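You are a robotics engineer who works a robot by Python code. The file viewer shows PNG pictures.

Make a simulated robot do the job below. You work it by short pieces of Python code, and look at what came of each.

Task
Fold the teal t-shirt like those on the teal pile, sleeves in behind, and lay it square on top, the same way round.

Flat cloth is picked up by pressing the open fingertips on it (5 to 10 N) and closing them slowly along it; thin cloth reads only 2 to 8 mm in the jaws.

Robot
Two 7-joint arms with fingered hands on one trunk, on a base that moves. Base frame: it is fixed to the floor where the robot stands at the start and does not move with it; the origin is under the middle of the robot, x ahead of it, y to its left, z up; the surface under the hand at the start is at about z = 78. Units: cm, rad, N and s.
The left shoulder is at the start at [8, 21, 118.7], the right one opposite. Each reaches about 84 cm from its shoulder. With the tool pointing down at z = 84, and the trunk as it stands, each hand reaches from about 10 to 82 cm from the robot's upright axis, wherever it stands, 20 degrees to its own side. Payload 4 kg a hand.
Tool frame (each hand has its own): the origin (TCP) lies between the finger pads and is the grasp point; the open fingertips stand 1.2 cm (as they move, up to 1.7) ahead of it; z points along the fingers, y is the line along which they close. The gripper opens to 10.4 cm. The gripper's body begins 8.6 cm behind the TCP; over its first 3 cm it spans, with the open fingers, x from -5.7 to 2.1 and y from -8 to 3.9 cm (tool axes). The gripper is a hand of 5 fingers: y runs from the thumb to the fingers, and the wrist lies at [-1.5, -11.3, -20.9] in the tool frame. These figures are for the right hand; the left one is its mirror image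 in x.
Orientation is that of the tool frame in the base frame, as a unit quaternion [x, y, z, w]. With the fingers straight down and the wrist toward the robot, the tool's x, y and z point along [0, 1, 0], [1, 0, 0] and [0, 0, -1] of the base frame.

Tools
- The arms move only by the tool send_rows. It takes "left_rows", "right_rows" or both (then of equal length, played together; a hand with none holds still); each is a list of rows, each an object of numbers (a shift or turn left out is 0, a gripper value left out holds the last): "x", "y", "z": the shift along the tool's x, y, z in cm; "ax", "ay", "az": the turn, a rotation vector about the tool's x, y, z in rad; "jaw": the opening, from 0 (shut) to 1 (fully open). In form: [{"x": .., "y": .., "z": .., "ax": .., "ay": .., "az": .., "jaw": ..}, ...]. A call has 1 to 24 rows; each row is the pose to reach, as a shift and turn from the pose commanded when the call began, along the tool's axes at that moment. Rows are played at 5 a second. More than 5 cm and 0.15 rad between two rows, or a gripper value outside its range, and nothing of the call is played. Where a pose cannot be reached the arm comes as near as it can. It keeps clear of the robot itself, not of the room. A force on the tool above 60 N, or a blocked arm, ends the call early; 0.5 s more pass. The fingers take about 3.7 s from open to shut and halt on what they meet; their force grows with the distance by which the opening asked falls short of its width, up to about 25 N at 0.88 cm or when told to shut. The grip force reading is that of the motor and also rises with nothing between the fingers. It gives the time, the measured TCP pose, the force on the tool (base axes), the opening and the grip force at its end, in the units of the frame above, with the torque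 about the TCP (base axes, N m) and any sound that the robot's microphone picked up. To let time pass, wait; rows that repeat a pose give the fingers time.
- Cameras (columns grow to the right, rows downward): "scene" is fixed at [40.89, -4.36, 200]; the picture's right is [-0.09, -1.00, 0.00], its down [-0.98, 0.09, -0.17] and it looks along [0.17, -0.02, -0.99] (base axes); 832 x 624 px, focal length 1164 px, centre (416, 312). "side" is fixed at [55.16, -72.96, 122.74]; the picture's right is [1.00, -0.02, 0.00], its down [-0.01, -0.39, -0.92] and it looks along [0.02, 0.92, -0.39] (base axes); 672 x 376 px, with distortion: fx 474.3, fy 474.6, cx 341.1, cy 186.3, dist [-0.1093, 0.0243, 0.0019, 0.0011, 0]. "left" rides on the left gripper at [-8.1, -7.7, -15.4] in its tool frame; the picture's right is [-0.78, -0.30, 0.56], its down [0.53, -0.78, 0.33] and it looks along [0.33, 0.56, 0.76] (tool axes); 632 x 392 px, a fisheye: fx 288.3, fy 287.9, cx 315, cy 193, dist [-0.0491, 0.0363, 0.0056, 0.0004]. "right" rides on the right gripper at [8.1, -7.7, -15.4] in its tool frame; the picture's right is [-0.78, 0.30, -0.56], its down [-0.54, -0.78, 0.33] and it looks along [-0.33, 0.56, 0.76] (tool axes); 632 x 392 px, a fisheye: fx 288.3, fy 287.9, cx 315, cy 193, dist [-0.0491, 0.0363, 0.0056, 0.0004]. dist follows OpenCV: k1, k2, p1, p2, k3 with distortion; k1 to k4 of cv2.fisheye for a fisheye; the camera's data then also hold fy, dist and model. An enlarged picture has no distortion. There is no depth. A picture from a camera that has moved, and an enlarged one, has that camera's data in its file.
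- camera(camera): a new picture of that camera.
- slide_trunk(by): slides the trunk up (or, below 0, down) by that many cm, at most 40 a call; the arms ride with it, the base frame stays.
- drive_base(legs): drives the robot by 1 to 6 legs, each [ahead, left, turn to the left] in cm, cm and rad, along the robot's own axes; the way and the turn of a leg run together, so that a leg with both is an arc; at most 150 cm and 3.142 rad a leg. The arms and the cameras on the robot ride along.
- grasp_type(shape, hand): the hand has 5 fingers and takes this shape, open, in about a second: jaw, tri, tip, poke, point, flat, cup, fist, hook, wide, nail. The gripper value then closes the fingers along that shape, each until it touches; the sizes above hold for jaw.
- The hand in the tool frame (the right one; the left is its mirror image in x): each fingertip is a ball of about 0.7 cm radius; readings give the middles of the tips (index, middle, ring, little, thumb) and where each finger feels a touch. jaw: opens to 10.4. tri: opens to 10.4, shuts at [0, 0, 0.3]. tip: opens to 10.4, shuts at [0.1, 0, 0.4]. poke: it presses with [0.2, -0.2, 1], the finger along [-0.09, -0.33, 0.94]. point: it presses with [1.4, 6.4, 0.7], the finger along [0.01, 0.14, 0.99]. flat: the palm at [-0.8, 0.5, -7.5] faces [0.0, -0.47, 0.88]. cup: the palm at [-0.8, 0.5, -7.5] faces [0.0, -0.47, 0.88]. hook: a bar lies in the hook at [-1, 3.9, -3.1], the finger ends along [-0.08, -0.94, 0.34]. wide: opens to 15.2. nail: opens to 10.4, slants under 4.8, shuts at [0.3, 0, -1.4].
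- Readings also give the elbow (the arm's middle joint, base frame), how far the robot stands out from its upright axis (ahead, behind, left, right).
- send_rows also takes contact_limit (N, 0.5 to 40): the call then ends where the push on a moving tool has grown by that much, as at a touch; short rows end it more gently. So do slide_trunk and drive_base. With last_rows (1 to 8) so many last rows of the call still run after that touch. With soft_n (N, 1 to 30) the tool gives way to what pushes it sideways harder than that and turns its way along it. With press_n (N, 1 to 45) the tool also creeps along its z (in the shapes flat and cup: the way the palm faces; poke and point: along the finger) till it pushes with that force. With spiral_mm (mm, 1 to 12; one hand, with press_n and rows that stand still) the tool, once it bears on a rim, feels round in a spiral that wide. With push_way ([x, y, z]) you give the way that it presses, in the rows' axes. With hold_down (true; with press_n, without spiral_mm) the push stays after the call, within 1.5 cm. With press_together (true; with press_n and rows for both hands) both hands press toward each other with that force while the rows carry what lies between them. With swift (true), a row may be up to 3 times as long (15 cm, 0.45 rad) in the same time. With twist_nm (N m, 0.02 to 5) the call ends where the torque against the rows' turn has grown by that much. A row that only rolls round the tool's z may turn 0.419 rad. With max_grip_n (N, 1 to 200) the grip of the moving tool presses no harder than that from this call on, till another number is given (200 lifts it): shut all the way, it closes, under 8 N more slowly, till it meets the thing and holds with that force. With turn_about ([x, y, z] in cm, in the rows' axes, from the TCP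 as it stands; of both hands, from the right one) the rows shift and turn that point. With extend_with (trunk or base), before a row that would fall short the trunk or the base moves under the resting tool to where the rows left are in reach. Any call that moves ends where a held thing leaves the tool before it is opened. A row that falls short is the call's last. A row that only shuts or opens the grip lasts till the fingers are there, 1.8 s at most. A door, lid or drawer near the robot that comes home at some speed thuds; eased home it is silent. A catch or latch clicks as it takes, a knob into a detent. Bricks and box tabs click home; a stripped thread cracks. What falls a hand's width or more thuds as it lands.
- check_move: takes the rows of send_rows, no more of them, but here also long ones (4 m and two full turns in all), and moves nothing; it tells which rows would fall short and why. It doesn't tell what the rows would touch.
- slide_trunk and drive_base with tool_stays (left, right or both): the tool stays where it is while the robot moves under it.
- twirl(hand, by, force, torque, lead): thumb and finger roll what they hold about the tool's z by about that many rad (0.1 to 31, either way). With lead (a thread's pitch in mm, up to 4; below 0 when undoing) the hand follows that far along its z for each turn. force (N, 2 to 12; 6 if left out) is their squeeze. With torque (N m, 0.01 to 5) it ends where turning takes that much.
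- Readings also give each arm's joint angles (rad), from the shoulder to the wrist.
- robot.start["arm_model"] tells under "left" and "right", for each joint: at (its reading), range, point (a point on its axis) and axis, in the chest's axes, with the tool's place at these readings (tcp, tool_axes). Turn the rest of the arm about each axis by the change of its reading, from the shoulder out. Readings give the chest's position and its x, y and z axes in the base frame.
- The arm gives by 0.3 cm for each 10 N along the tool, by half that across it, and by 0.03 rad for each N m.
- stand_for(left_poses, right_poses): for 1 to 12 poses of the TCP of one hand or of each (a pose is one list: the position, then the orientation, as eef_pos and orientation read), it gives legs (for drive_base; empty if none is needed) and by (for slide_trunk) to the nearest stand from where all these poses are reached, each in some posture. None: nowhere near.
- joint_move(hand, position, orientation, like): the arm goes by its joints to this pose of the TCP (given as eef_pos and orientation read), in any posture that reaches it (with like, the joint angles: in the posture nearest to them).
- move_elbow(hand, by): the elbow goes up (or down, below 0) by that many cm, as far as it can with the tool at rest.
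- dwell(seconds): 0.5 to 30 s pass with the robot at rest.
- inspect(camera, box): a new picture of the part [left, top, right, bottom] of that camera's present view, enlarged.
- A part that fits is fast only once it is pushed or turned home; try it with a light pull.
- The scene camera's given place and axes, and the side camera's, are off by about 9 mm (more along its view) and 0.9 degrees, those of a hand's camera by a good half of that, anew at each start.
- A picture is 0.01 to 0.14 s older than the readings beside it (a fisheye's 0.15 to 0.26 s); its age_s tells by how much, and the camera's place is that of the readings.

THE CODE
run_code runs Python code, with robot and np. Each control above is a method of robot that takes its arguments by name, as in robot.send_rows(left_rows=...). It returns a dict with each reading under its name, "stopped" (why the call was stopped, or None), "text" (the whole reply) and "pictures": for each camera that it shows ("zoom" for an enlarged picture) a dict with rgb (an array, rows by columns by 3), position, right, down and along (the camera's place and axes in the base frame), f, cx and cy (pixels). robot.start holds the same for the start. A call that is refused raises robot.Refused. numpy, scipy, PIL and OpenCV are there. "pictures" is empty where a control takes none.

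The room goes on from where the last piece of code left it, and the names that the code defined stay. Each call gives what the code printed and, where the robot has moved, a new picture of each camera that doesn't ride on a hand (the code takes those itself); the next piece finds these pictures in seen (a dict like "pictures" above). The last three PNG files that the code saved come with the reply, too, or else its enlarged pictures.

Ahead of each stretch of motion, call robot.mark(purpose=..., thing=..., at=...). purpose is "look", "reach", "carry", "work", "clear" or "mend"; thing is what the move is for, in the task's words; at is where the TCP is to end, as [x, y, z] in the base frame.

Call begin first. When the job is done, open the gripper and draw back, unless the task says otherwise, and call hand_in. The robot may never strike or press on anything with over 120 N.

Request:
begin()

```text
The code runs in /workdir/runs/start0.
t: 0.0
left_eef_pos: [55.0, 16.35, 105.29]
left_orientation: [0.706, 0.708, -0.001, -0.001]
left_wrist_force: [0.0, 0.0, 0.0]
left_torque: [0.0, 0.0, 0.0]
left_gripper_width: 10.36
left_finger_force: 0.0
left_shape: jaw
left_fingertips: [[-0.55, 5.85, 0.35], [1.14, 5.83, 0.44], [2.78, 6.06, 0.01], [4.32, 5.65, -1.95], [0.05, -5.89, 0.2]]
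left_joint angles: [-0.744, 1.22, 0.911, 1.714, -0.815, -1.712, -0.557]
left_elbow: [27.4, 1.1, 107.3]
right_eef_pos: [47.69, -28.11, 99.48]
right_orientation: [0.708, 0.706, -0.002, -0.002]
right_wrist_force: [0.0, 0.0, 0.0]
right_torque: [0.0, 0.0, 0.0]
right_gripper_width: 10.36
right_finger_force: 0.0
right_shape: jaw
right_fingertips: [[0.65, 5.78, 0.32], [-1.15, 5.92, 0.44], [-2.79, 5.92, -0.02], [-4.29, 5.7, -1.96], [0.03, -5.91, 0.17]]
right_joint angles: [1.045, 0.93, -0.955, 1.986, 0.752, -1.719, 0.394]
right_elbow: [18.3, -42.1, 99.9]
trunk travel left (down, up): [-56.2, 27.8]
robot x, y, heading: [0.04, 0.13, -0.003]
stands out: [63.0, 27.0, 30.0, 50.0]
chest position: [0.31, -0.13, 118.74]
chest axes: [[1.0, 0.0, -0.0026], [0.0, 1.0, 0.0011], [0.0026, -0.0011, 1.0]]
at 0 s; pictures: scene, side
```

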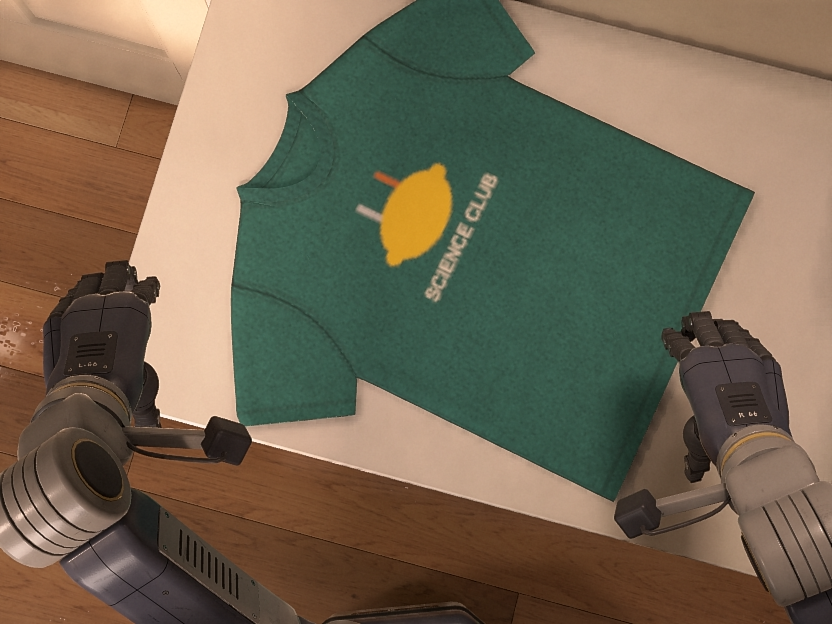

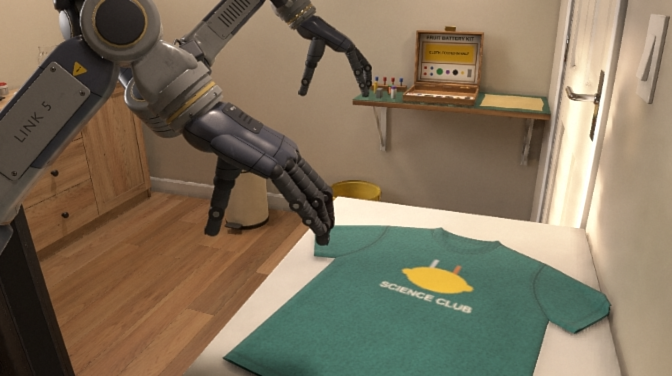

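```python
from PIL import Image
import json
print(robot.start.keys())
for c in ['left','right']:
    r=robot.camera(camera=c)
    p=r['pictures'][c]
    print({k:v for k,v in p.items() if k!='rgb'})
    Image.fromarray(p['rgb']).resize((1264,784),Image.LANCZOS).save(f'{c}0.png')
print(robot.start['arm_model'])
print({k:v for k,v in robot.start['pictures']['scene'].items() if k!='rgb'})
```

```text
dict_keys(['stopped', 'text', 't', 'left_eef_pos', 'left_orientation', 'left_wrist_force', 'left_torque', 'left_gripper_width', 'left_finger_force', 'left_shape', 'left_fingertips', 'left_joint angles', 'left_elbow', 'right_eef_pos', 'right_orientation', 'right_wrist_force', 'right_torque', 'right_gripper_width', 'right_finger_force', 'right_shape', 'right_fingertips', 'right_joint angles', 'right_elbow', 'trunk travel left (down, up)', 'robot x, y, heading', 'stands out', 'chest position', 'chest axes', 'pictures', 'arm_model'])
{'position': array([ 47.2 ,   8.18, 120.74]), 'right': array([-0.2951, -0.7774, -0.5555]), 'down': array([-0.7787,  0.5326, -0.3317]), 'along': array([ 0.5537,  0.3346, -0.7625]), 'f': 288.3, 'cx': 315.0, 'cy': 193.0, 'fy': 287.9, 'dist': array([-0.0491,  0.0363,  0.0056,  0.0004]), 'model': 'fisheye', 'age_s': 0.244}
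{'position': array([ 40.08, -19.91, 115.  ]), 'right': array([ 0.2981, -0.7754,  0.5567]), 'down': array([-0.7792, -0.5345, -0.3272]), 'along': array([ 0.5512, -0.3363, -0.7635]), 'f': 288.3, 'cx': 315.0, 'cy': 193.0, 'fy': 287.9, 'dist': array([-0.0491,  0.0363,  0.0056,  0.0004]), 'model': 'fisheye', 'age_s': 0.189}
{'left': {'at': [-0.74264, 1.21929, 0.91141, 1.71322, -0.81594, -1.71164, -0.55693], 'range': [[-1.8675, 1.8675], [-1.15192, 2.16421], [-2.56563, 2.56563], [0.03491, 2.56563], [-2.86234, 2.86234], [-2.00713, 2.00713], [-3.00197, 3.00197]], 'point': [[7.67, 21.14, 7.01], [7.69, 21.13, 0.01], [13.93, 15.41, -3.07], [27.09, 1.19, -11.4], [31.12, 7.37, -4.94], [43.02, 18.1, 7.69], [47.25, 18.1, 2.11]], 'axis': [[-0.0026, 0.0011, 1.0], [-0.6763, -0.7366, -0.0009], [-0.6925, 0.6353, 0.3418], [-0.2158, -0.6345, 0.7422], [-0.5832, -0.5259, -0.6192], [0.4226, -0.8473, 0.3217], [-0.6051, 0.0005, 0.7962]], 'slides': [False, False, False, False, False, False, False], 'tcp': [54.45, 16.58, -13.19], 'tool_axes': [[-0.0021, 1.0, -0.0022], [1.0, 0.0021, 0.0041], [0.0041, -0.0022, -1.0]]}, 'right': {'at': [1.04598, 0.93113, -0.95417, 1.98601, 0.75206, -1.71897, 0.39497], 'range': [[-1.8675, 1.8675], [-1.15192, 2.16421], [-2.56563, 2.56563], [0.03491, 2.56563], [-2.86234, 2.86234], [-2.00713, 2.00713], [-3.00197, 3.00197]], 'point': [[7.67, -20.86, 7.05], [7.69, -20.87, 0.05], [11.32, -27.12, -5.3], [18.04, -41.94, -18.73], [22.74, -37.09, -11.62], [35.81, -29.31, 1.98], [40.03, -29.34, -3.61]], 'axis': [[0.0026, -0.0011, -1.0], [-0.8654, -0.501, -0.0017], [0.4035, -0.695, -0.5951], [-0.2581, -0.7105, 0.6547], [0.6405, 0.3815, 0.6665], [0.3057, -0.9228, 0.2345], [0.6022, -0.0033, -0.7983]], 'slides': [False, False, False, False, False, False, False], 'tcp': [47.17, -27.89, -18.95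], 'tool_axes': [[0.0016, 1.0, -0.003], [1.0, -0.0016, 0.0005], [0.0005, -0.003, -1.0]]}}
{'position': array([ 40.89,  -4.36, 200.  ]), 'right': array([-0.0896, -0.996 ,  0.    ]), 'down': array([-0.9816,  0.0883, -0.1693]), 'along': array([ 0.1686, -0.0152, -0.9856]), 'f': 1164.4, 'cx': 416.0, 'cy': 312.0, 'age_s': 0.046}
at 0 s; pictures: left0.png, right0.png
```

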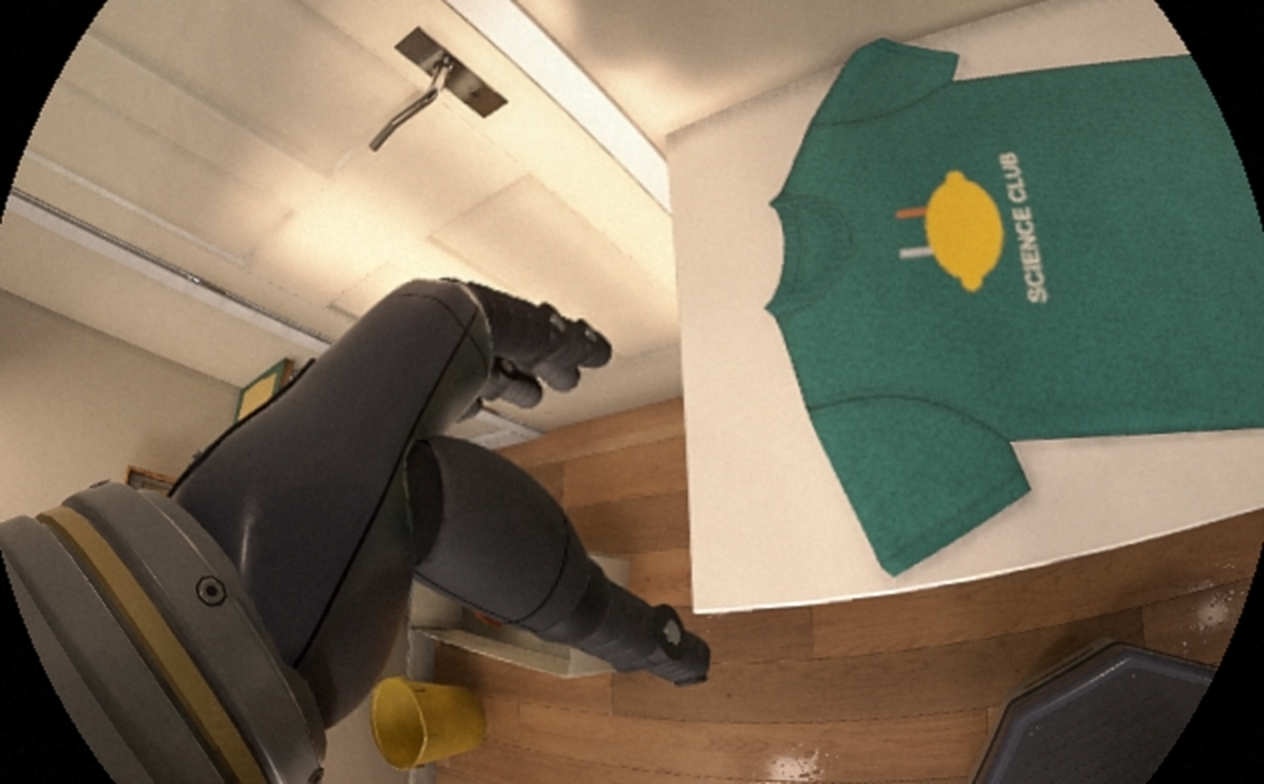

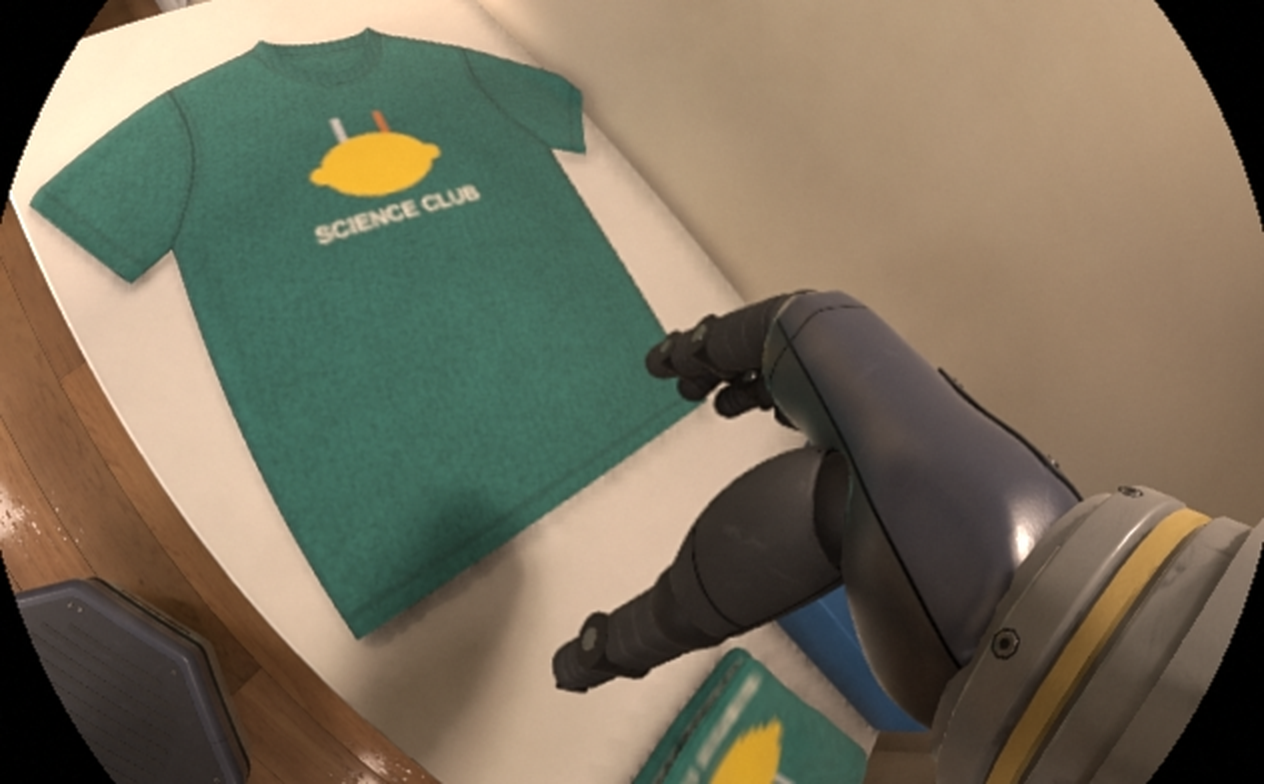

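```python
import cv2
from scipy.spatial.transform import Rotation as R
def proj(p,P):
    P=np.asarray(P,float); d=P-p['position']
    x=d@p['right'];y=d@p['down'];z=d@p['along']
    fy=p.get('fy',p['f'])
    if p.get('model')=='fisheye':
        r=np.hypot(x,y)+1e-9; th=np.arctan2(r,z); k=p['dist']
        td=th*(1+k[0]*th**2+k[1]*th**4+k[2]*th**6+k[3]*th**8)
        u=p['f']*td*x/r+p['cx']; v=fy*td*y/r+p['cy']
        bad=th>1.5
    else:
        a=x/z;b=y/z
        if 'dist' in p and p['dist'] is not None:
            k1,k2,p1,p2,k3=p['dist']; r2=a*a+b*b; s=1+k1*r2+k2*r2*r2+k3*r2**3
            a,b=a*s+2*p1*a*b+p2*(r2+2*a*a), b*s+p1*(r2+2*b*b)+2*p2*a*b
        u=p['f']*a+p['cx']; v=fy*b+p['cy']; bad=z<=0
    u=np.where(bad,-1e4,u); v=np.where(bad,-1e4,v)
    return np.stack([u,v],-1)
def ray(p,u,v):
    fy=p.get('fy',p['f'])
    K=np.array([[p['f'],0,p['cx']],[0,fy,p['cy']],[0,0,1.]])
    pt=np.array([[[u,v]]],float)
    if p.get('model')=='fisheye':
        a=(u-p['cx'])/p['f'];b=(v-p['cy'])/fy; td=np.hypot(a,b)+1e-12;k=p['dist']
        ths=np.linspace(0,1.5,3000); tds=ths*(1+k[0]*ths**2+k[1]*ths**4+k[2]*ths**6+k[3]*ths**8)
        th=np.interp(td,tds,ths); c=np.array([np.sin(th)*a/td,np.sin(th)*b/td,np.cos(th)])
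    elif 'dist' in p and p['dist'] is not None:
        q=cv2.undistortPoints(pt,K,np.array(p['dist'],float))[0,0]; c=np.array([q[0],q[1],1])
    else: c=np.array([(u-p['cx'])/p['f'],(v-p['cy'])/fy,1])
    d=c[0]*p['right']+c[1]*p['down']+c[2]*p['along']
    return d/np.linalg.norm(d)
def onz(p,u,v,z=78):
    d=ray(p,u,v); return p['position']+d*(z-p['position'][2])/d[2]
def tri(obs):
    A=np.zeros((3,3));b=np.zeros(3)
    for p,u,v in obs:
        d=ray(p,u,v);M=np.eye(3)-np.outer(d,d);A+=M;b+=M@p['position']
    X=np.linalg.solve(A,b)
    return X,[round(float(np.linalg.norm(np.cross(X-p['position'],ray(p,u,v)))),2) for p,u,v in obs]
def topmap(p,z=78,xr=(10,100),yr=(-100,30),s=10,grid=10,name=None):
    xs=np.arange(xr[1],xr[0],-1/s); ys=np.arange(yr[1],yr[0],-1/s)
    Y,X=np.meshgrid(ys,xs)
    uv=proj(p,np.stack([X,Y,np.full_like(X,z)],-1)).astype(np.float32)
    im=cv2.remap(p['rgb'],uv[...,0],uv[...,1],cv2.INTER_CUBIC)
    if grid:
        ov=im.copy()
        for x in range(int(np.ceil(xr[0]/grid))*grid,int(xr[1])+1,grid):
            r=int(round((xr[1]-x)*s)); cv2.line(ov,(0,r),(im.shape[1],r),(255,255,255),1)
        for y in range(int(np.ceil(yr[0]/grid))*grid,int(yr[1])+1,grid):
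            c=int(round((yr[1]-y)*s)); cv2.line(ov,(c,0),(c,im.shape[0]),(255,255,255),1)
        im=cv2.addWeighted(im,0.7,ov,0.3,0)
        for x in range(int(np.ceil(xr[0]/grid))*grid,int(xr[1])+1,grid):
            r=int(round((xr[1]-x)*s)); cv2.putText(im,str(x),(2,r-2),0,0.45,(255,255,0),1)
        for y in range(int(np.ceil(yr[0]/grid))*grid,int(yr[1])+1,grid):
            c=int(round((yr[1]-y)*s)); cv2.putText(im,str(y),(c+2,12),0,0.45,(255,255,0),1)
    if name: Image.fromarray(im).save(name)
    return im
S0=robot.start['pictures']['scene']; D0=robot.start['pictures']['side']
L0=robot.camera(camera='left')['pictures']['left']; R0=robot.camera(camera='right')['pictures']['right']
topmap(S0,name='a.png');topmap(R0,name='b.png');topmap(D0,name='c.png');
```

```text
at 0 s; pictures: a.png, b.png, c.png
```

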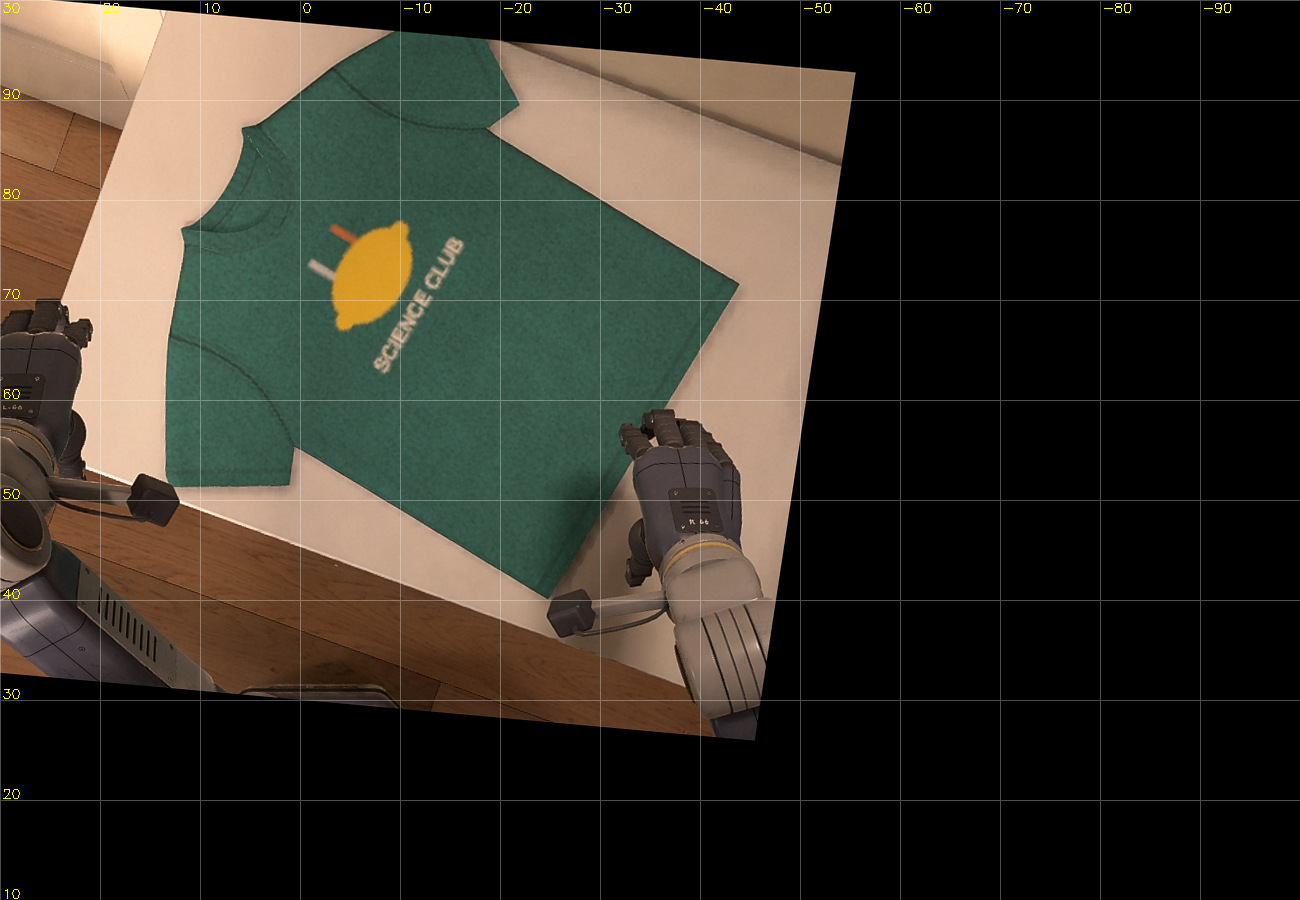

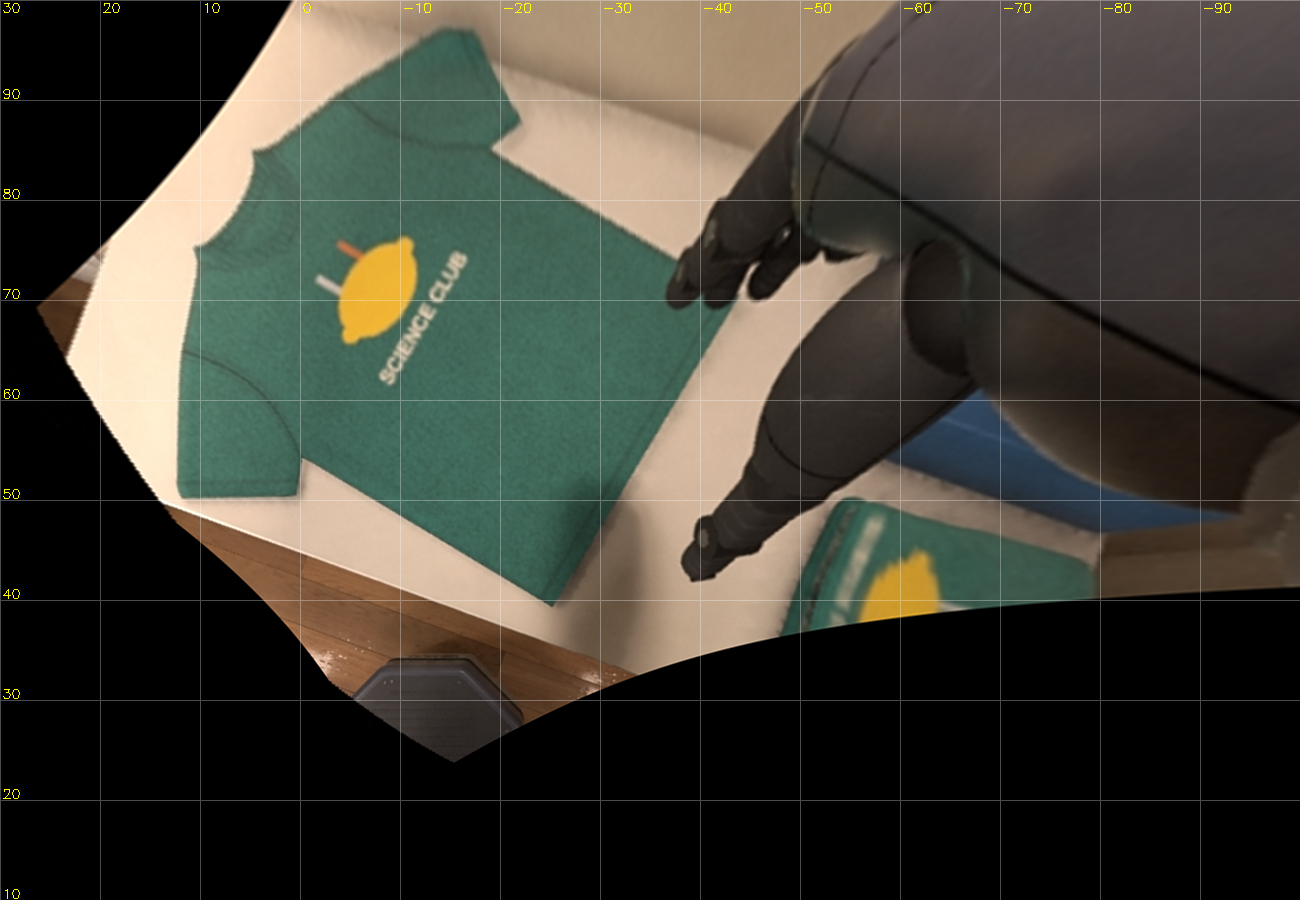

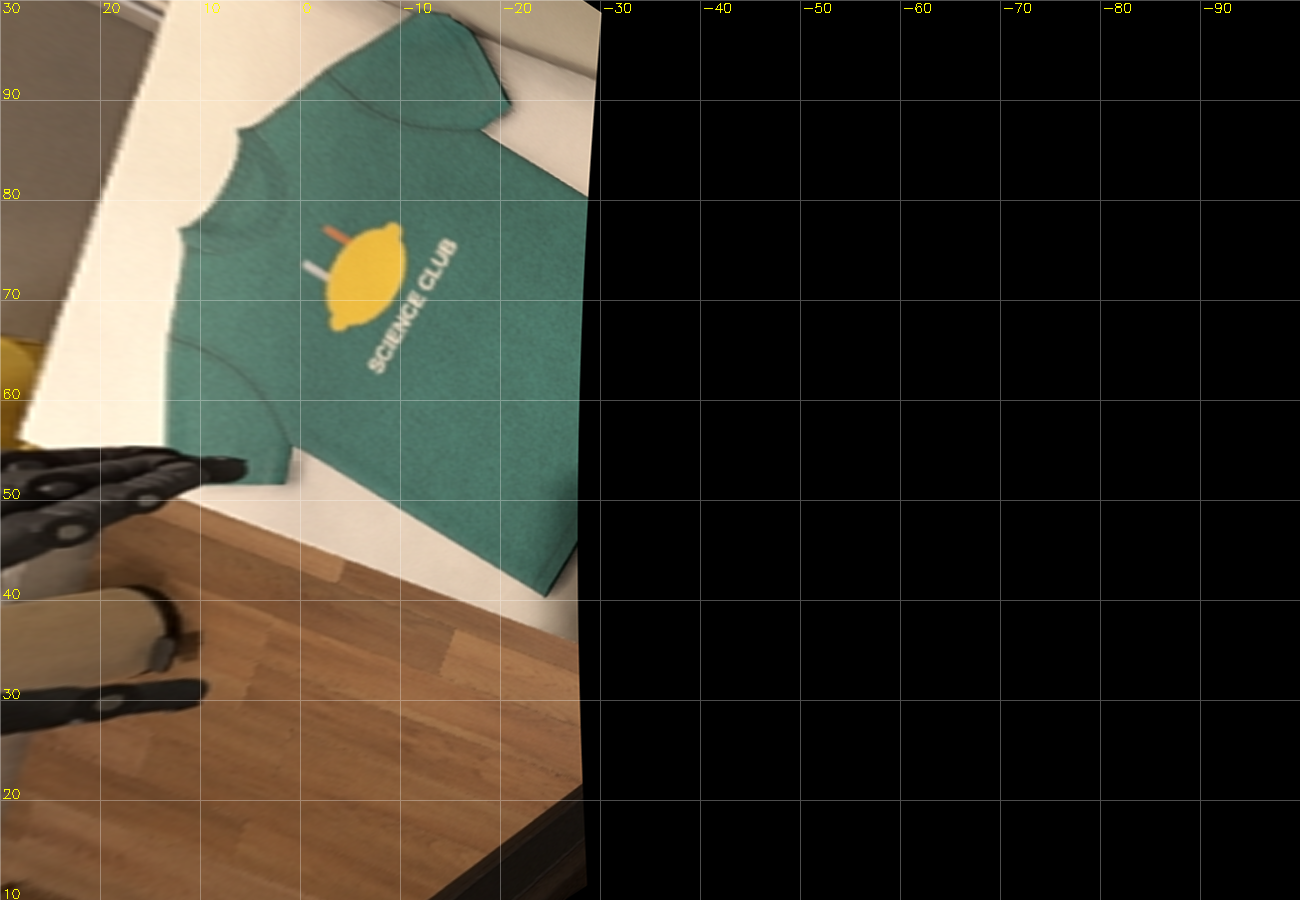

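```python
r=robot.inspect(camera='right',box=[300,290,480,392]); Z1=r['pictures']['zoom']; Image.fromarray(Z1['rgb']).save('a.png')
r=robot.inspect(camera='scene',box=[200,60,400,240]); Image.fromarray(r['pictures']['zoom']['rgb']).save('b.png')
r=robot.inspect(camera='side',box=[200,200,440,376]); Image.fromarray(r['pictures']['zoom']['rgb']).save('c.png')
print({k:v for k,v in Z1.items() if k!='rgb'},Z1['rgb'].shape)
```

```text
{'position': array([ 40.08, -19.91, 115.  ]), 'right': array([ 0.2981, -0.7754,  0.5567]), 'down': array([-0.7792, -0.5345, -0.3272]), 'along': array([ 0.5512, -0.3363, -0.7635]), 'f': 716.8, 'cx': 45.4, 'cy': -164.9, 'age_s': 0.189} (632, 632, 3)
at 0 s; pictures: a.png, b.png, c.png
```

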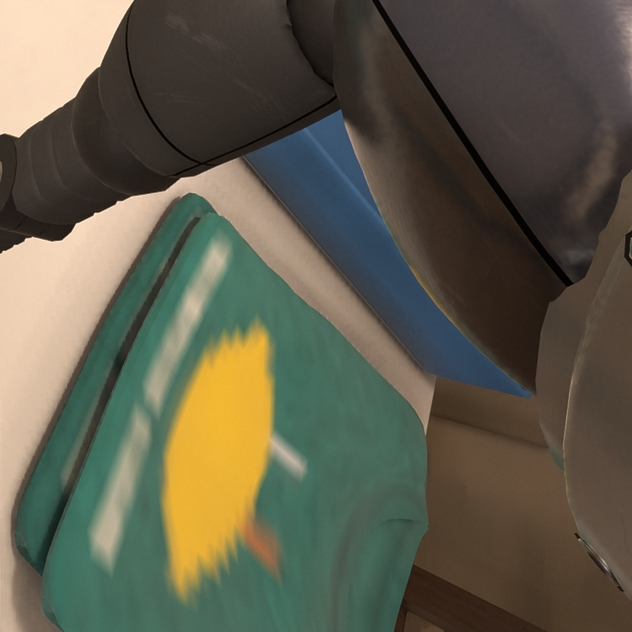

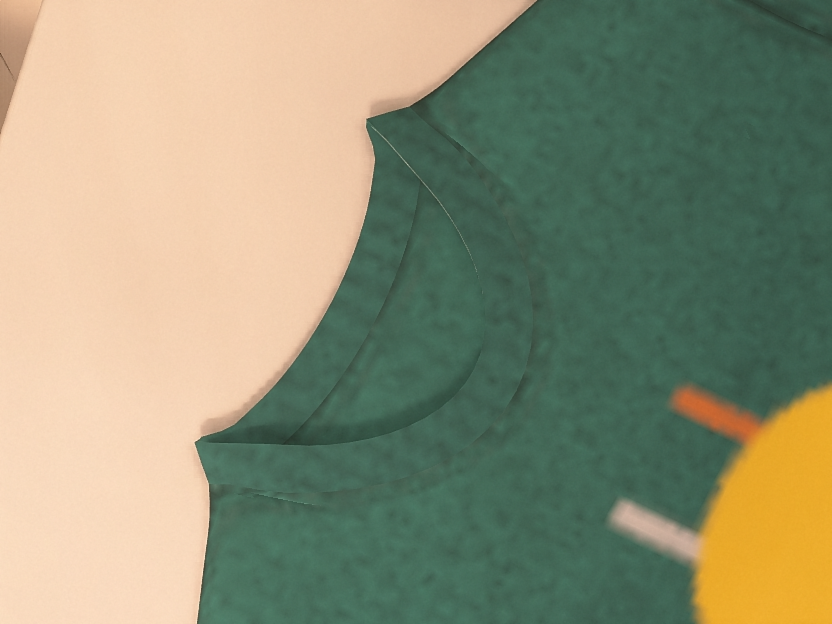

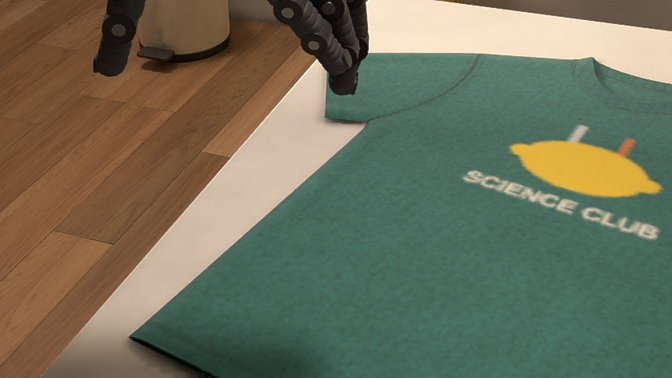

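```python
r=robot.inspect(camera='side',box=[210,320,330,376]); Image.fromarray(r['pictures']['zoom']['rgb']).save('a.png')
r=robot.inspect(camera='side',box=[500,250,640,350]); Image.fromarray(r['pictures']['zoom']['rgb']).save('b.png')
r=robot.inspect(camera='right',box=[150,230,280,340]); Image.fromarray(r['pictures']['zoom']['rgb']).save('c.png')
# triangulate shirt features
F={'hem_near':[(S0,613,500),(D0,223,358),(R0,180,319)],
'armpit_near':[(S0,356,375),(D0,333,258),(R0,87,125),(L0,506,220.5)],
'collar_near':[(S0,237,187),(D0,441,227.5),(R0,130.5,20.5),(L0,383,154)],
'collar_far':[(S0,287,94),(D0,499,240.5),(R0,184,14.5),(L0,385.5,101.5)],
'armpit_far':[(S0,508,76),(D0,549,320),(R0,276,74.5),(L0,476,40.5)],
'sl_far':[(S0,535,54),(D0,573,333),(R0,292.5,76),(L0,479.5,27.5)],
'sl_near_lo':[(S0,355,414),(R0,66,141),(L0,515,244.5)],
'sl_near_hi':[(S0,238,424),(R0,15,103),(L0,447,288)]}
for k,o in F.items():
    X,e=tri(o); print(k,X.round(1),e,[onz(p,u,v,78.5)[:2].round(1).tolist() for p,u,v in o])
print('base',tri([(S0,470,606),(R0,46,289)]),tri([(S0,360,612),(L0,557,321)]))
```

```text
hem_near [ 40.1 -25.   78.3] [0.3, 0.41, 0.67] [[40.3, -24.7], [40.6, -25.1], [39.5, -25.3]]
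armpit_near [55.1  0.4 77.6] [0.59, 0.42, 0.8, 0.03] [[55.6, 0.6], [55.1, -0.2], [54.1, -0.7], [54.9, 0.5]]
collar_near [77.1 11.8 77.4] [0.3, 0.61, 0.96, 0.2] [[77.0, 11.8], [76.9, 11.0], [74.7, 10.0], [76.5, 11.7]]
collar_far [87.1  5.7 77.5] [0.32, 0.71, 1.17, 0.3] [[87.0, 5.7], [86.9, 5.3], [84.1, 4.1], [86.6, 5.6]]
armpit_far [ 86.8 -18.7  77.9] [0.34, 0.56, 1.03, 0.27] [[86.9, -18.6], [86.7, -18.6], [84.6, -19.2], [86.6, -18.4]]
sl_far [ 89.  -21.9  78.2] [0.27, 0.37, 0.81, 0.32] [[89.2, -21.9], [89.0, -21.6], [87.4, -22.0], [89.2, -21.9]]
sl_near_lo [51.4  1.1 76.7] [0.3, 0.37, 0.17] [[51.5, 1.1], [50.5, 0.1], [51.3, 1.2]]
sl_near_hi [51.3 13.5 75.7] [0.53, 0.5, 0.33] [[51.5, 13.3], [50.1, 11.2], [51.0, 12.8]]
base (array([32.22234483, -8.71621169, 76.09750085]), [1.42, 1.42]) (array([33.8265974 ,  0.98895747, 69.61070394]), [3.48, 3.48])
at 0 s; pictures: a.png, b.png, c.png
```

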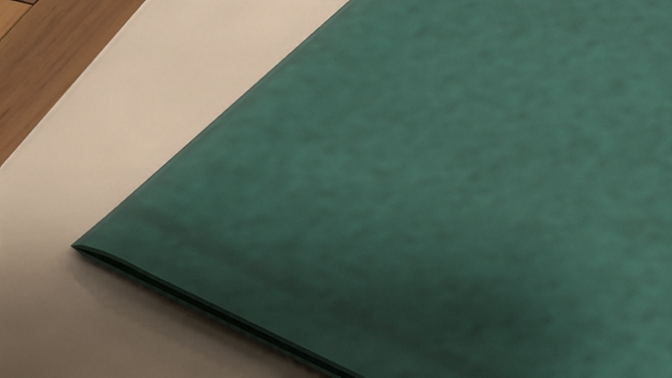

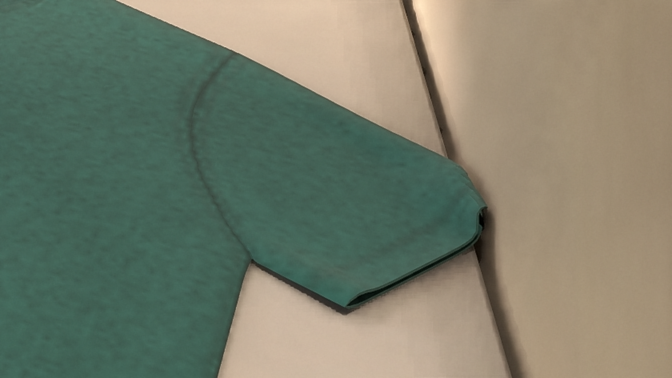

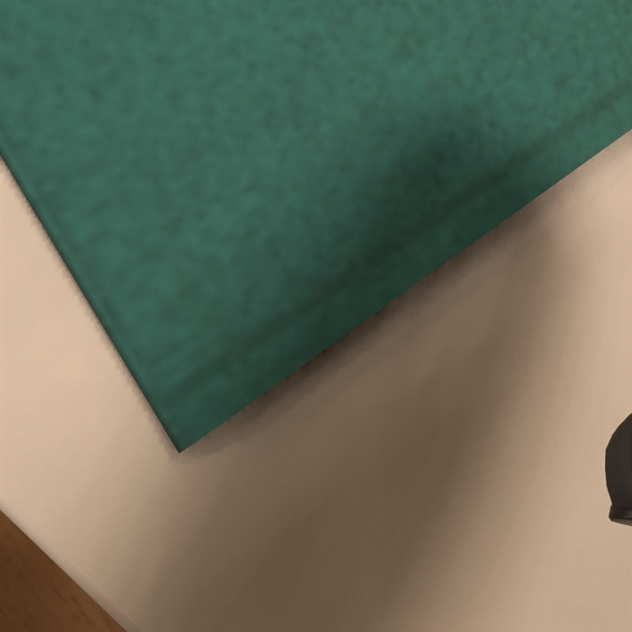

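```python
for z in [80,82,84]:
    print(z,[onz(Z1,u,v,z)[:2].round(1).tolist() for u,v in [(212,213),(45,610),(425,425),(425,525)]])
print('bottom',[onz(Z1,u,v,78)[:2].round(1).tolist() for u,v in [(185,196),(15,550),(432,378),(245,160),(428,420)]])
topmap(Z1,z=82,xr=(10,70),yr=(-90,-30),s=14,name='a.png')
# table frame
e1=onz(S0,250,441,77.7);e2=onz(S0,755,576,77.7); print(e1,e2,np.degrees(np.arctan2(*(e1-e2)[[1,0]]))-90)
print([onz(S0,u,v,77.7).round(1) for u,v in [(212,0),(130,260),(530,3),(830,80)]])
m=R0['rgb'].astype(int)
print(robot.check_move(right_rows=[{'x':-10}]))
```

```text
80 [[49.2, -54.5], [31.0, -48.5], [43.3, -76.2], [38.3, -76.2]]
82 [[48.7, -52.6], [31.5, -46.9], [43.1, -73.0], [38.4, -73.0]]
84 [[48.1, -50.6], [32.0, -45.3], [42.9, -69.8], [38.5, -69.8]]
bottom [[49.9, -54.0], [32.2, -47.7], [46.4, -80.2], [53.8, -58.8], [43.8, -79.8]]
[49.73356478 12.27066472 77.7       ] [ 31.33035338 -38.41730631  77.7       ] -19.954370721340865
[array([99.1, 13.3, 77.7]), array([70.2, 23.8, 77.7]), array([ 95.5, -22.1,  77.7]), array([ 83.6, -54.1,  77.7])]
{'stopped': None, 'text': 'every row is in reach\nright fingertips at the last pose, as now bent (base frame): [[53.4, -37.4, 99.3], [53.5, -39.1, 99.2], [53.5, -40.8, 99.6], [53.3, -42.3, 101.5], [41.7, -38.0, 99.4]]', 'every row is in reach': '', 'right fingertips at the last pose, as now bent (base frame)': [[53.4, -37.4, 99.3], [53.5, -39.1, 99.2], [53.5, -40.8, 99.6], [53.3, -42.3, 101.5], [41.7, -38.0, 99.4]], 'pictures': {}}
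at 0 s; pictures: scene, side, a.png
```

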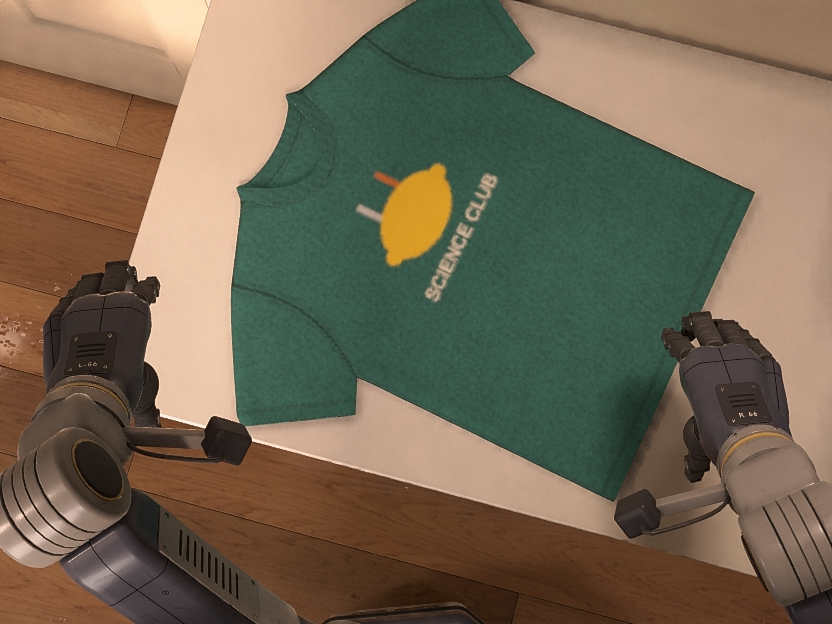

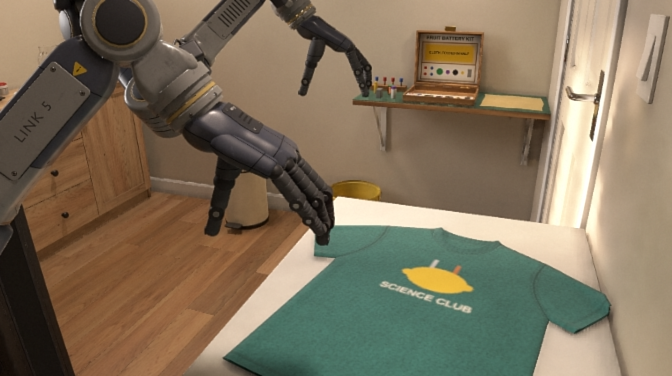

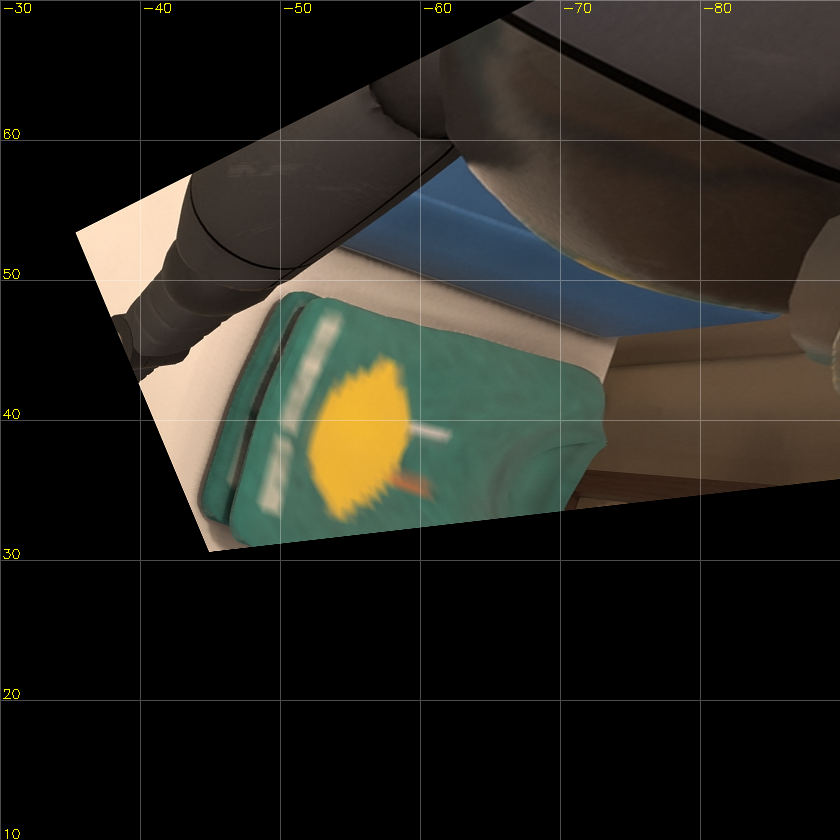

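```python
from scipy.spatial.transform import Slerp
ST={k:v for k,v in robot.start.items() if k not in('pictures','arm_model','text')}
def upd(r):
    for k,v in r.items():
        if k not in('pictures','text'): ST[k]=v
    return r
def show(r,hands=('left','right')):
    print('t',r.get('t'),'stopped',r.get('stopped'),'base',r.get('robot x, y, heading'),'chest z',(r.get('chest position') or [0,0,0])[2])
    for h in hands:
        if h+'_eef_pos' in r: print(' ',h,r[h+'_eef_pos'],'F',r[h+'_wrist_force'],'w',r[h+'_gripper_width'],'grip',r[h+'_finger_force'],'elbow',r.get(h+'_elbow'))
R_DOWN=R.from_matrix(np.array([[0,1,0],[1,0,0],[0,0,-1.]]).T)
def ori(yaw=0,pitch=0,roll=0):
    # yaw about z; pitch>0: fingers point ahead (away from wrist); roll>0: fingers point to the left
    return R.from_euler('z',yaw,degrees=True)*R.from_euler('y',-pitch,degrees=True)*R.from_euler('x',roll,degrees=True)*R_DOWN
def pose(h): return np.array(ST[h+'_eef_pos'],float),R.from_quat(ST[h+'_orientation'])
def mkrows(h,poses,jaws=None,ref=None):
    p0,r0=ref if ref is not None else pose(h); rows=[]
    for i,(p,r) in enumerate(poses):
        d=r0.inv().apply(np.array(p,float)-p0); a=(r0.inv()*r).as_rotvec()
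        row=dict(x=float(d[0]),y=float(d[1]),z=float(d[2]),ax=float(a[0]),ay=float(a[1]),az=float(a[2]))
        if jaws is not None and jaws[i] is not None: row['jaw']=float(np.clip(jaws[i],0,1))
        rows.append(row)
    return rows
def path(keys,n,ease=True,smooth=False):
    # keys: list of (p,R); returns n poses evenly along (by length+angle)
    P=np.array([k[0] for k in keys],float); Rs=R.from_quat([k[1].as_quat() for k in keys])
    seg=[max(np.linalg.norm(P[i+1]-P[i]),30*(keys[i][1].inv()*keys[i+1][1]).magnitude(),1e-3) for i in range(len(keys)-1)]
    s=np.r_[0,np.cumsum(seg)]; s/=s[-1]
    t=np.arange(1,n+1)/n
    if ease: t=0.5*t+0.5*(0.5-0.5*np.cos(np.pi*t))
    t=np.clip(t,0,1); sl=Slerp(s,Rs)
    if smooth and len(keys)>2:
        from scipy.interpolate import PchipInterpolator
        Q=PchipInterpolator(s,P)(t)
    else: Q=np.stack([np.interp(t,s,P[:,i]) for i in range(3)],1)
    return [(Q[i],sl(t[i])) for i in range(n)]
CAM={'left':([-8.1,-7.7,-15.4],L0),'right':([8.1,-7.7,-15.4],R0)}
CAMT={}
for h,(o,pc) in CAM.items():
    p,r=pose(h); CAMT[h]={k:r.inv().apply(pc[k]) for k in('right','down','along')}; CAMT[h]['o']=r.inv().apply(pc['position']-p)
def camat(h,p,r):
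    c={k:v for k,v in CAM[h][1].items()}
    for k in('right','down','along'): c[k]=r.apply(CAMT[h][k])
    c['position']=p+r.apply(CAMT[h]['o']); return c
TU=np.array([np.cos(np.radians(-20)),np.sin(np.radians(-20)),0]);TV=np.array([-TU[1],TU[0],0])
def T(u,v,z=0): return u*TU+v*TV+np.array([0,0,z])
def uv(p): p=np.r_[p,0][:3]; return np.array([p@TU,p@TV,p[2]])
pile=np.array([[49,-52,82],[31,-46,82],[23,-68,82],[41,-75,82]],float)
print([uv(p).round(1) for p in pile])
ims=[]
for (u,v,hd) in [(10,12,-25),(10,5,-25),(8,0,-35),(5,-5,-45)]:
    Rb=R.from_euler('z',hd,degrees=True); p,r=pose('right'); c=camat('right',T(u,v)+Rb.apply(p),Rb*r)
    im=R0['rgb'].copy(); cv2.polylines(im,[proj(c,pile).astype(np.int32)],True,(255,0,0),2); ims.append(im); print(T(u,v)+Rb.apply(p))
Image.fromarray(np.vstack([np.hstack(ims[:2]),np.hstack(ims[2:])])).save('a.png')
# arm model
AM=robot.start['arm_model']
def fk(h,q):
    m=AM[h]; Rr=np.eye(3); t=np.zeros(3); pts=[];axs=[]
    for i in range(7):
        pt=Rr@np.array(m['point'][i])+t; ax=Rr@np.array(m['axis'][i]); ax/=np.linalg.norm(ax); pts.append(pt); axs.append(ax)
        Ri=R.from_rotvec(ax*(q[i]-m['at'][i])).as_matrix(); Rr=Ri@Rr; t=Ri@(t-pt)+pt
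    return Rr@np.array(m['tcp'])+t, Rr@np.array(m['tool_axes']).T, np.array(pts), np.array(axs)
print(fk('right',AM['right']['at'])[:2])
```

```text
[array([ 63.8, -32.1,  82. ]), array([ 44.9, -32.6,  82. ]), array([ 44.9, -56. ,  82. ]), array([ 64.2, -56.5,  82. ])]
[ 44.84318695 -37.77486678  99.48      ]
[ 42.44904595 -44.35271513  99.48      ]
[ 30.45966833 -53.11638536  99.48      ]
[ 16.83351316 -60.00725783  99.48      ]
(array([ 47.17, -27.89, -18.95]), array([[ 1.6e-03,  1.0e+00,  5.0e-04],
       [ 1.0e+00, -1.6e-03, -3.0e-03],
       [-3.0e-03,  5.0e-04, -1.0e+00]]))
at 0 s; pictures: a.png
```

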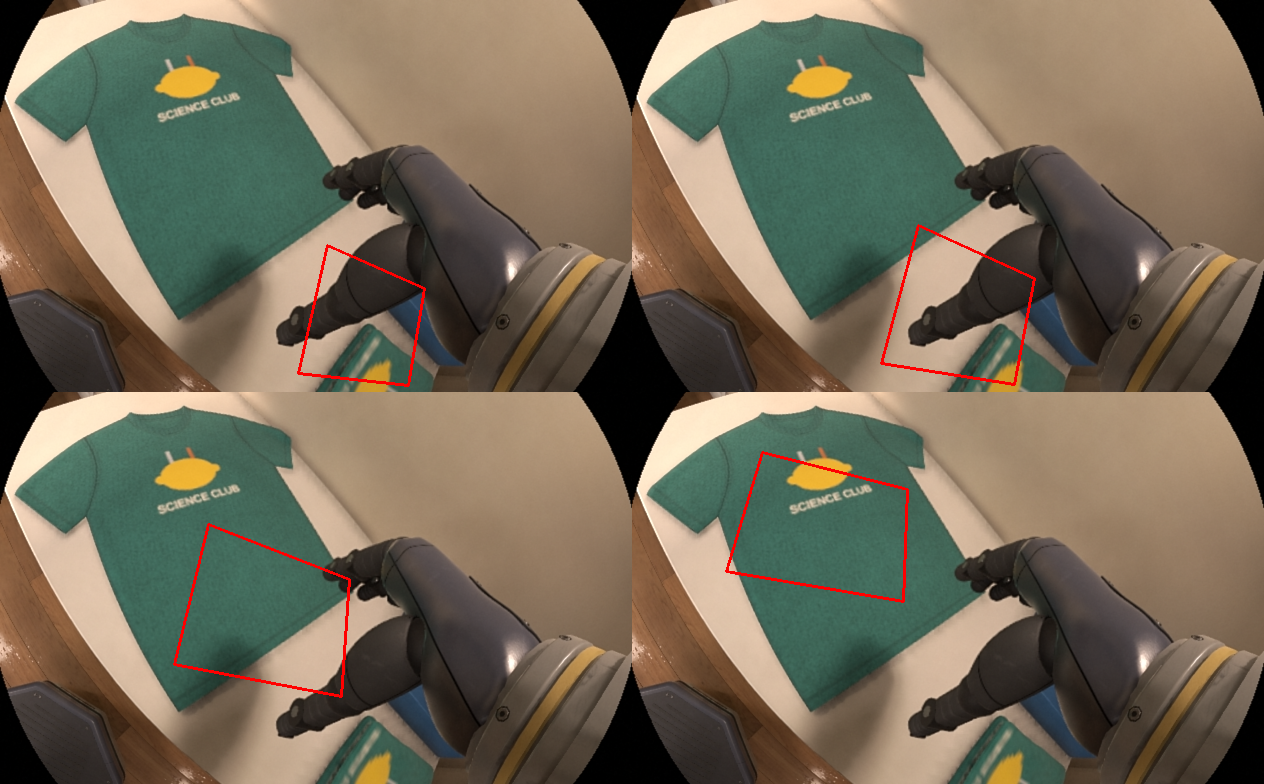

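```python
from scipy.optimize import least_squares
def ik(h,p,r,base,cz=118.74,q0=None,w=0.02):
    # base=(x,y,heading)
    Rb=R.from_euler('z',base[2]); c=np.array([base[0],base[1],cz])+Rb.apply([0.3,-0.1,0])
    pl=Rb.inv().apply(np.array(p)-c); rl=(Rb.inv()*r).as_matrix()
    m=AM[h]; lo,hi=np.array(m['range']).T
    q0=np.array(q0 if q0 is not None else ST[h+'_joint angles'],float); q0=np.clip(q0,lo+0.021,hi-0.021)
    def f(q):
        t,Rm,_,_=fk(h,q); return np.r_[t-pl,30*R.from_matrix(Rm@rl.T).as_rotvec(),w*(q-q0)*10]
    s=least_squares(f,q0,bounds=(lo+0.02,hi-0.02)); e=f(s.x)
    pts=fk(h,s.x)[2]
    return s.x,np.linalg.norm(e[:3]),np.linalg.norm(e[3:6])/30,Rb.apply(pts)+c
def testpath(h,poses,base,cz=118.74,q0=None,verbose=True):
    q=q0; out=[]
    for p,r in poses:
        q,e1,e2,pts=ik(h,p,r,base,cz,q); lo,hi=np.array(AM[h]['range']).T
        out.append((q,e1,e2,pts))
        if verbose: print(h,uv(p).round(0),'err %.1f %.2f'%(e1,e2),q.round(2),'marg %.2f'%np.min(np.minimum(q-lo,hi-q)),'elb',uv(pts[3]).round(0))
    return out
b=(*T(10,12)[:2],np.radians(-25))
Lk=[(T(83.5,29,79),ori(-31)),(T(86,29,100),ori(-25,15)),(T(89,30,119),ori(-20,35)),(T(68,30,99),ori(-20,35)),(T(48,30,80.5),ori(-20,30))]
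Rk=[(T(75,-13,79),ori(-31)),(T(82,-14,100),ori(-25,15)),(T(89,-14,119),ori(-20,35)),(T(68,-14,99),ori(-20,35)),(T(48,-14,80.5),ori(-20,30))]
testpath('left',Lk,b);testpath('right',Rk,b)
r=robot.stand_for(left_poses=[list(p)+list(q.as_quat()) for p,q in Lk],right_poses=[list(p)+list(q.as_quat()) for p,q in Rk]);print(r['text'])
```

```text
left [84. 29. 79.] err 0.0 0.00 [-0.19  1.07  1.08  0.6  -0.54 -0.85 -0.61] marg 0.57 elb [ 44.  24. 104.]
left [ 86.  29. 100.] err 0.0 0.00 [-0.36  1.25  1.03  1.04 -0.54 -1.05 -0.58] marg 0.92 elb [ 44.  19. 108.]
left [ 89.  30. 119.] err 0.0 0.00 [-0.37  1.46  0.92  1.1  -0.55 -0.95 -0.53] marg 0.71 elb [ 46.  18. 114.]
left [68. 30. 99.] err 0.0 0.00 [-1.01  0.65  1.38  2.02 -0.02 -0.99 -0.67] marg 0.54 elb [26. 15. 95.]
left [48. 30. 80.] err 3.9 0.09 [-1.58  0.97  2.55  2.11  0.67 -0.88 -1.57] marg 0.02 elb [ 16.   7. 103.]
right [ 75. -13.  79.] err 0.0 0.00 [ 0.43  0.91 -1.08  0.98  0.42 -0.98  0.61] marg 0.94 elb [ 35. -23. 100.]
right [ 82. -14. 100.] err 0.0 0.00 [ 0.43  1.21 -0.96  1.07  0.55 -1.04  0.46] marg 0.96 elb [ 39. -25. 107.]
right [ 89. -14. 119.] err 0.0 0.00 [ 0.35  1.49 -0.84  0.85  0.66 -0.82  0.3 ] marg 0.67 elb [ 43. -23. 115.]
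right [ 68. -14.  99.] err 0.0 0.00 [ 0.88  0.54 -1.    1.87  0.23 -0.89  0.27] marg 0.70 elb [ 23. -23.  93.]
right [ 48. -14.  80.] err 0.0 0.00 [ 0.61 -0.55 -0.12  2.01  0.97 -0.64 -1.18] marg 0.56 elb [ 3.  1. 94.]
legs: [[37.5, 7.5, 0.0]]
by: 0.0
at 0 s; pictures: scene, side
```

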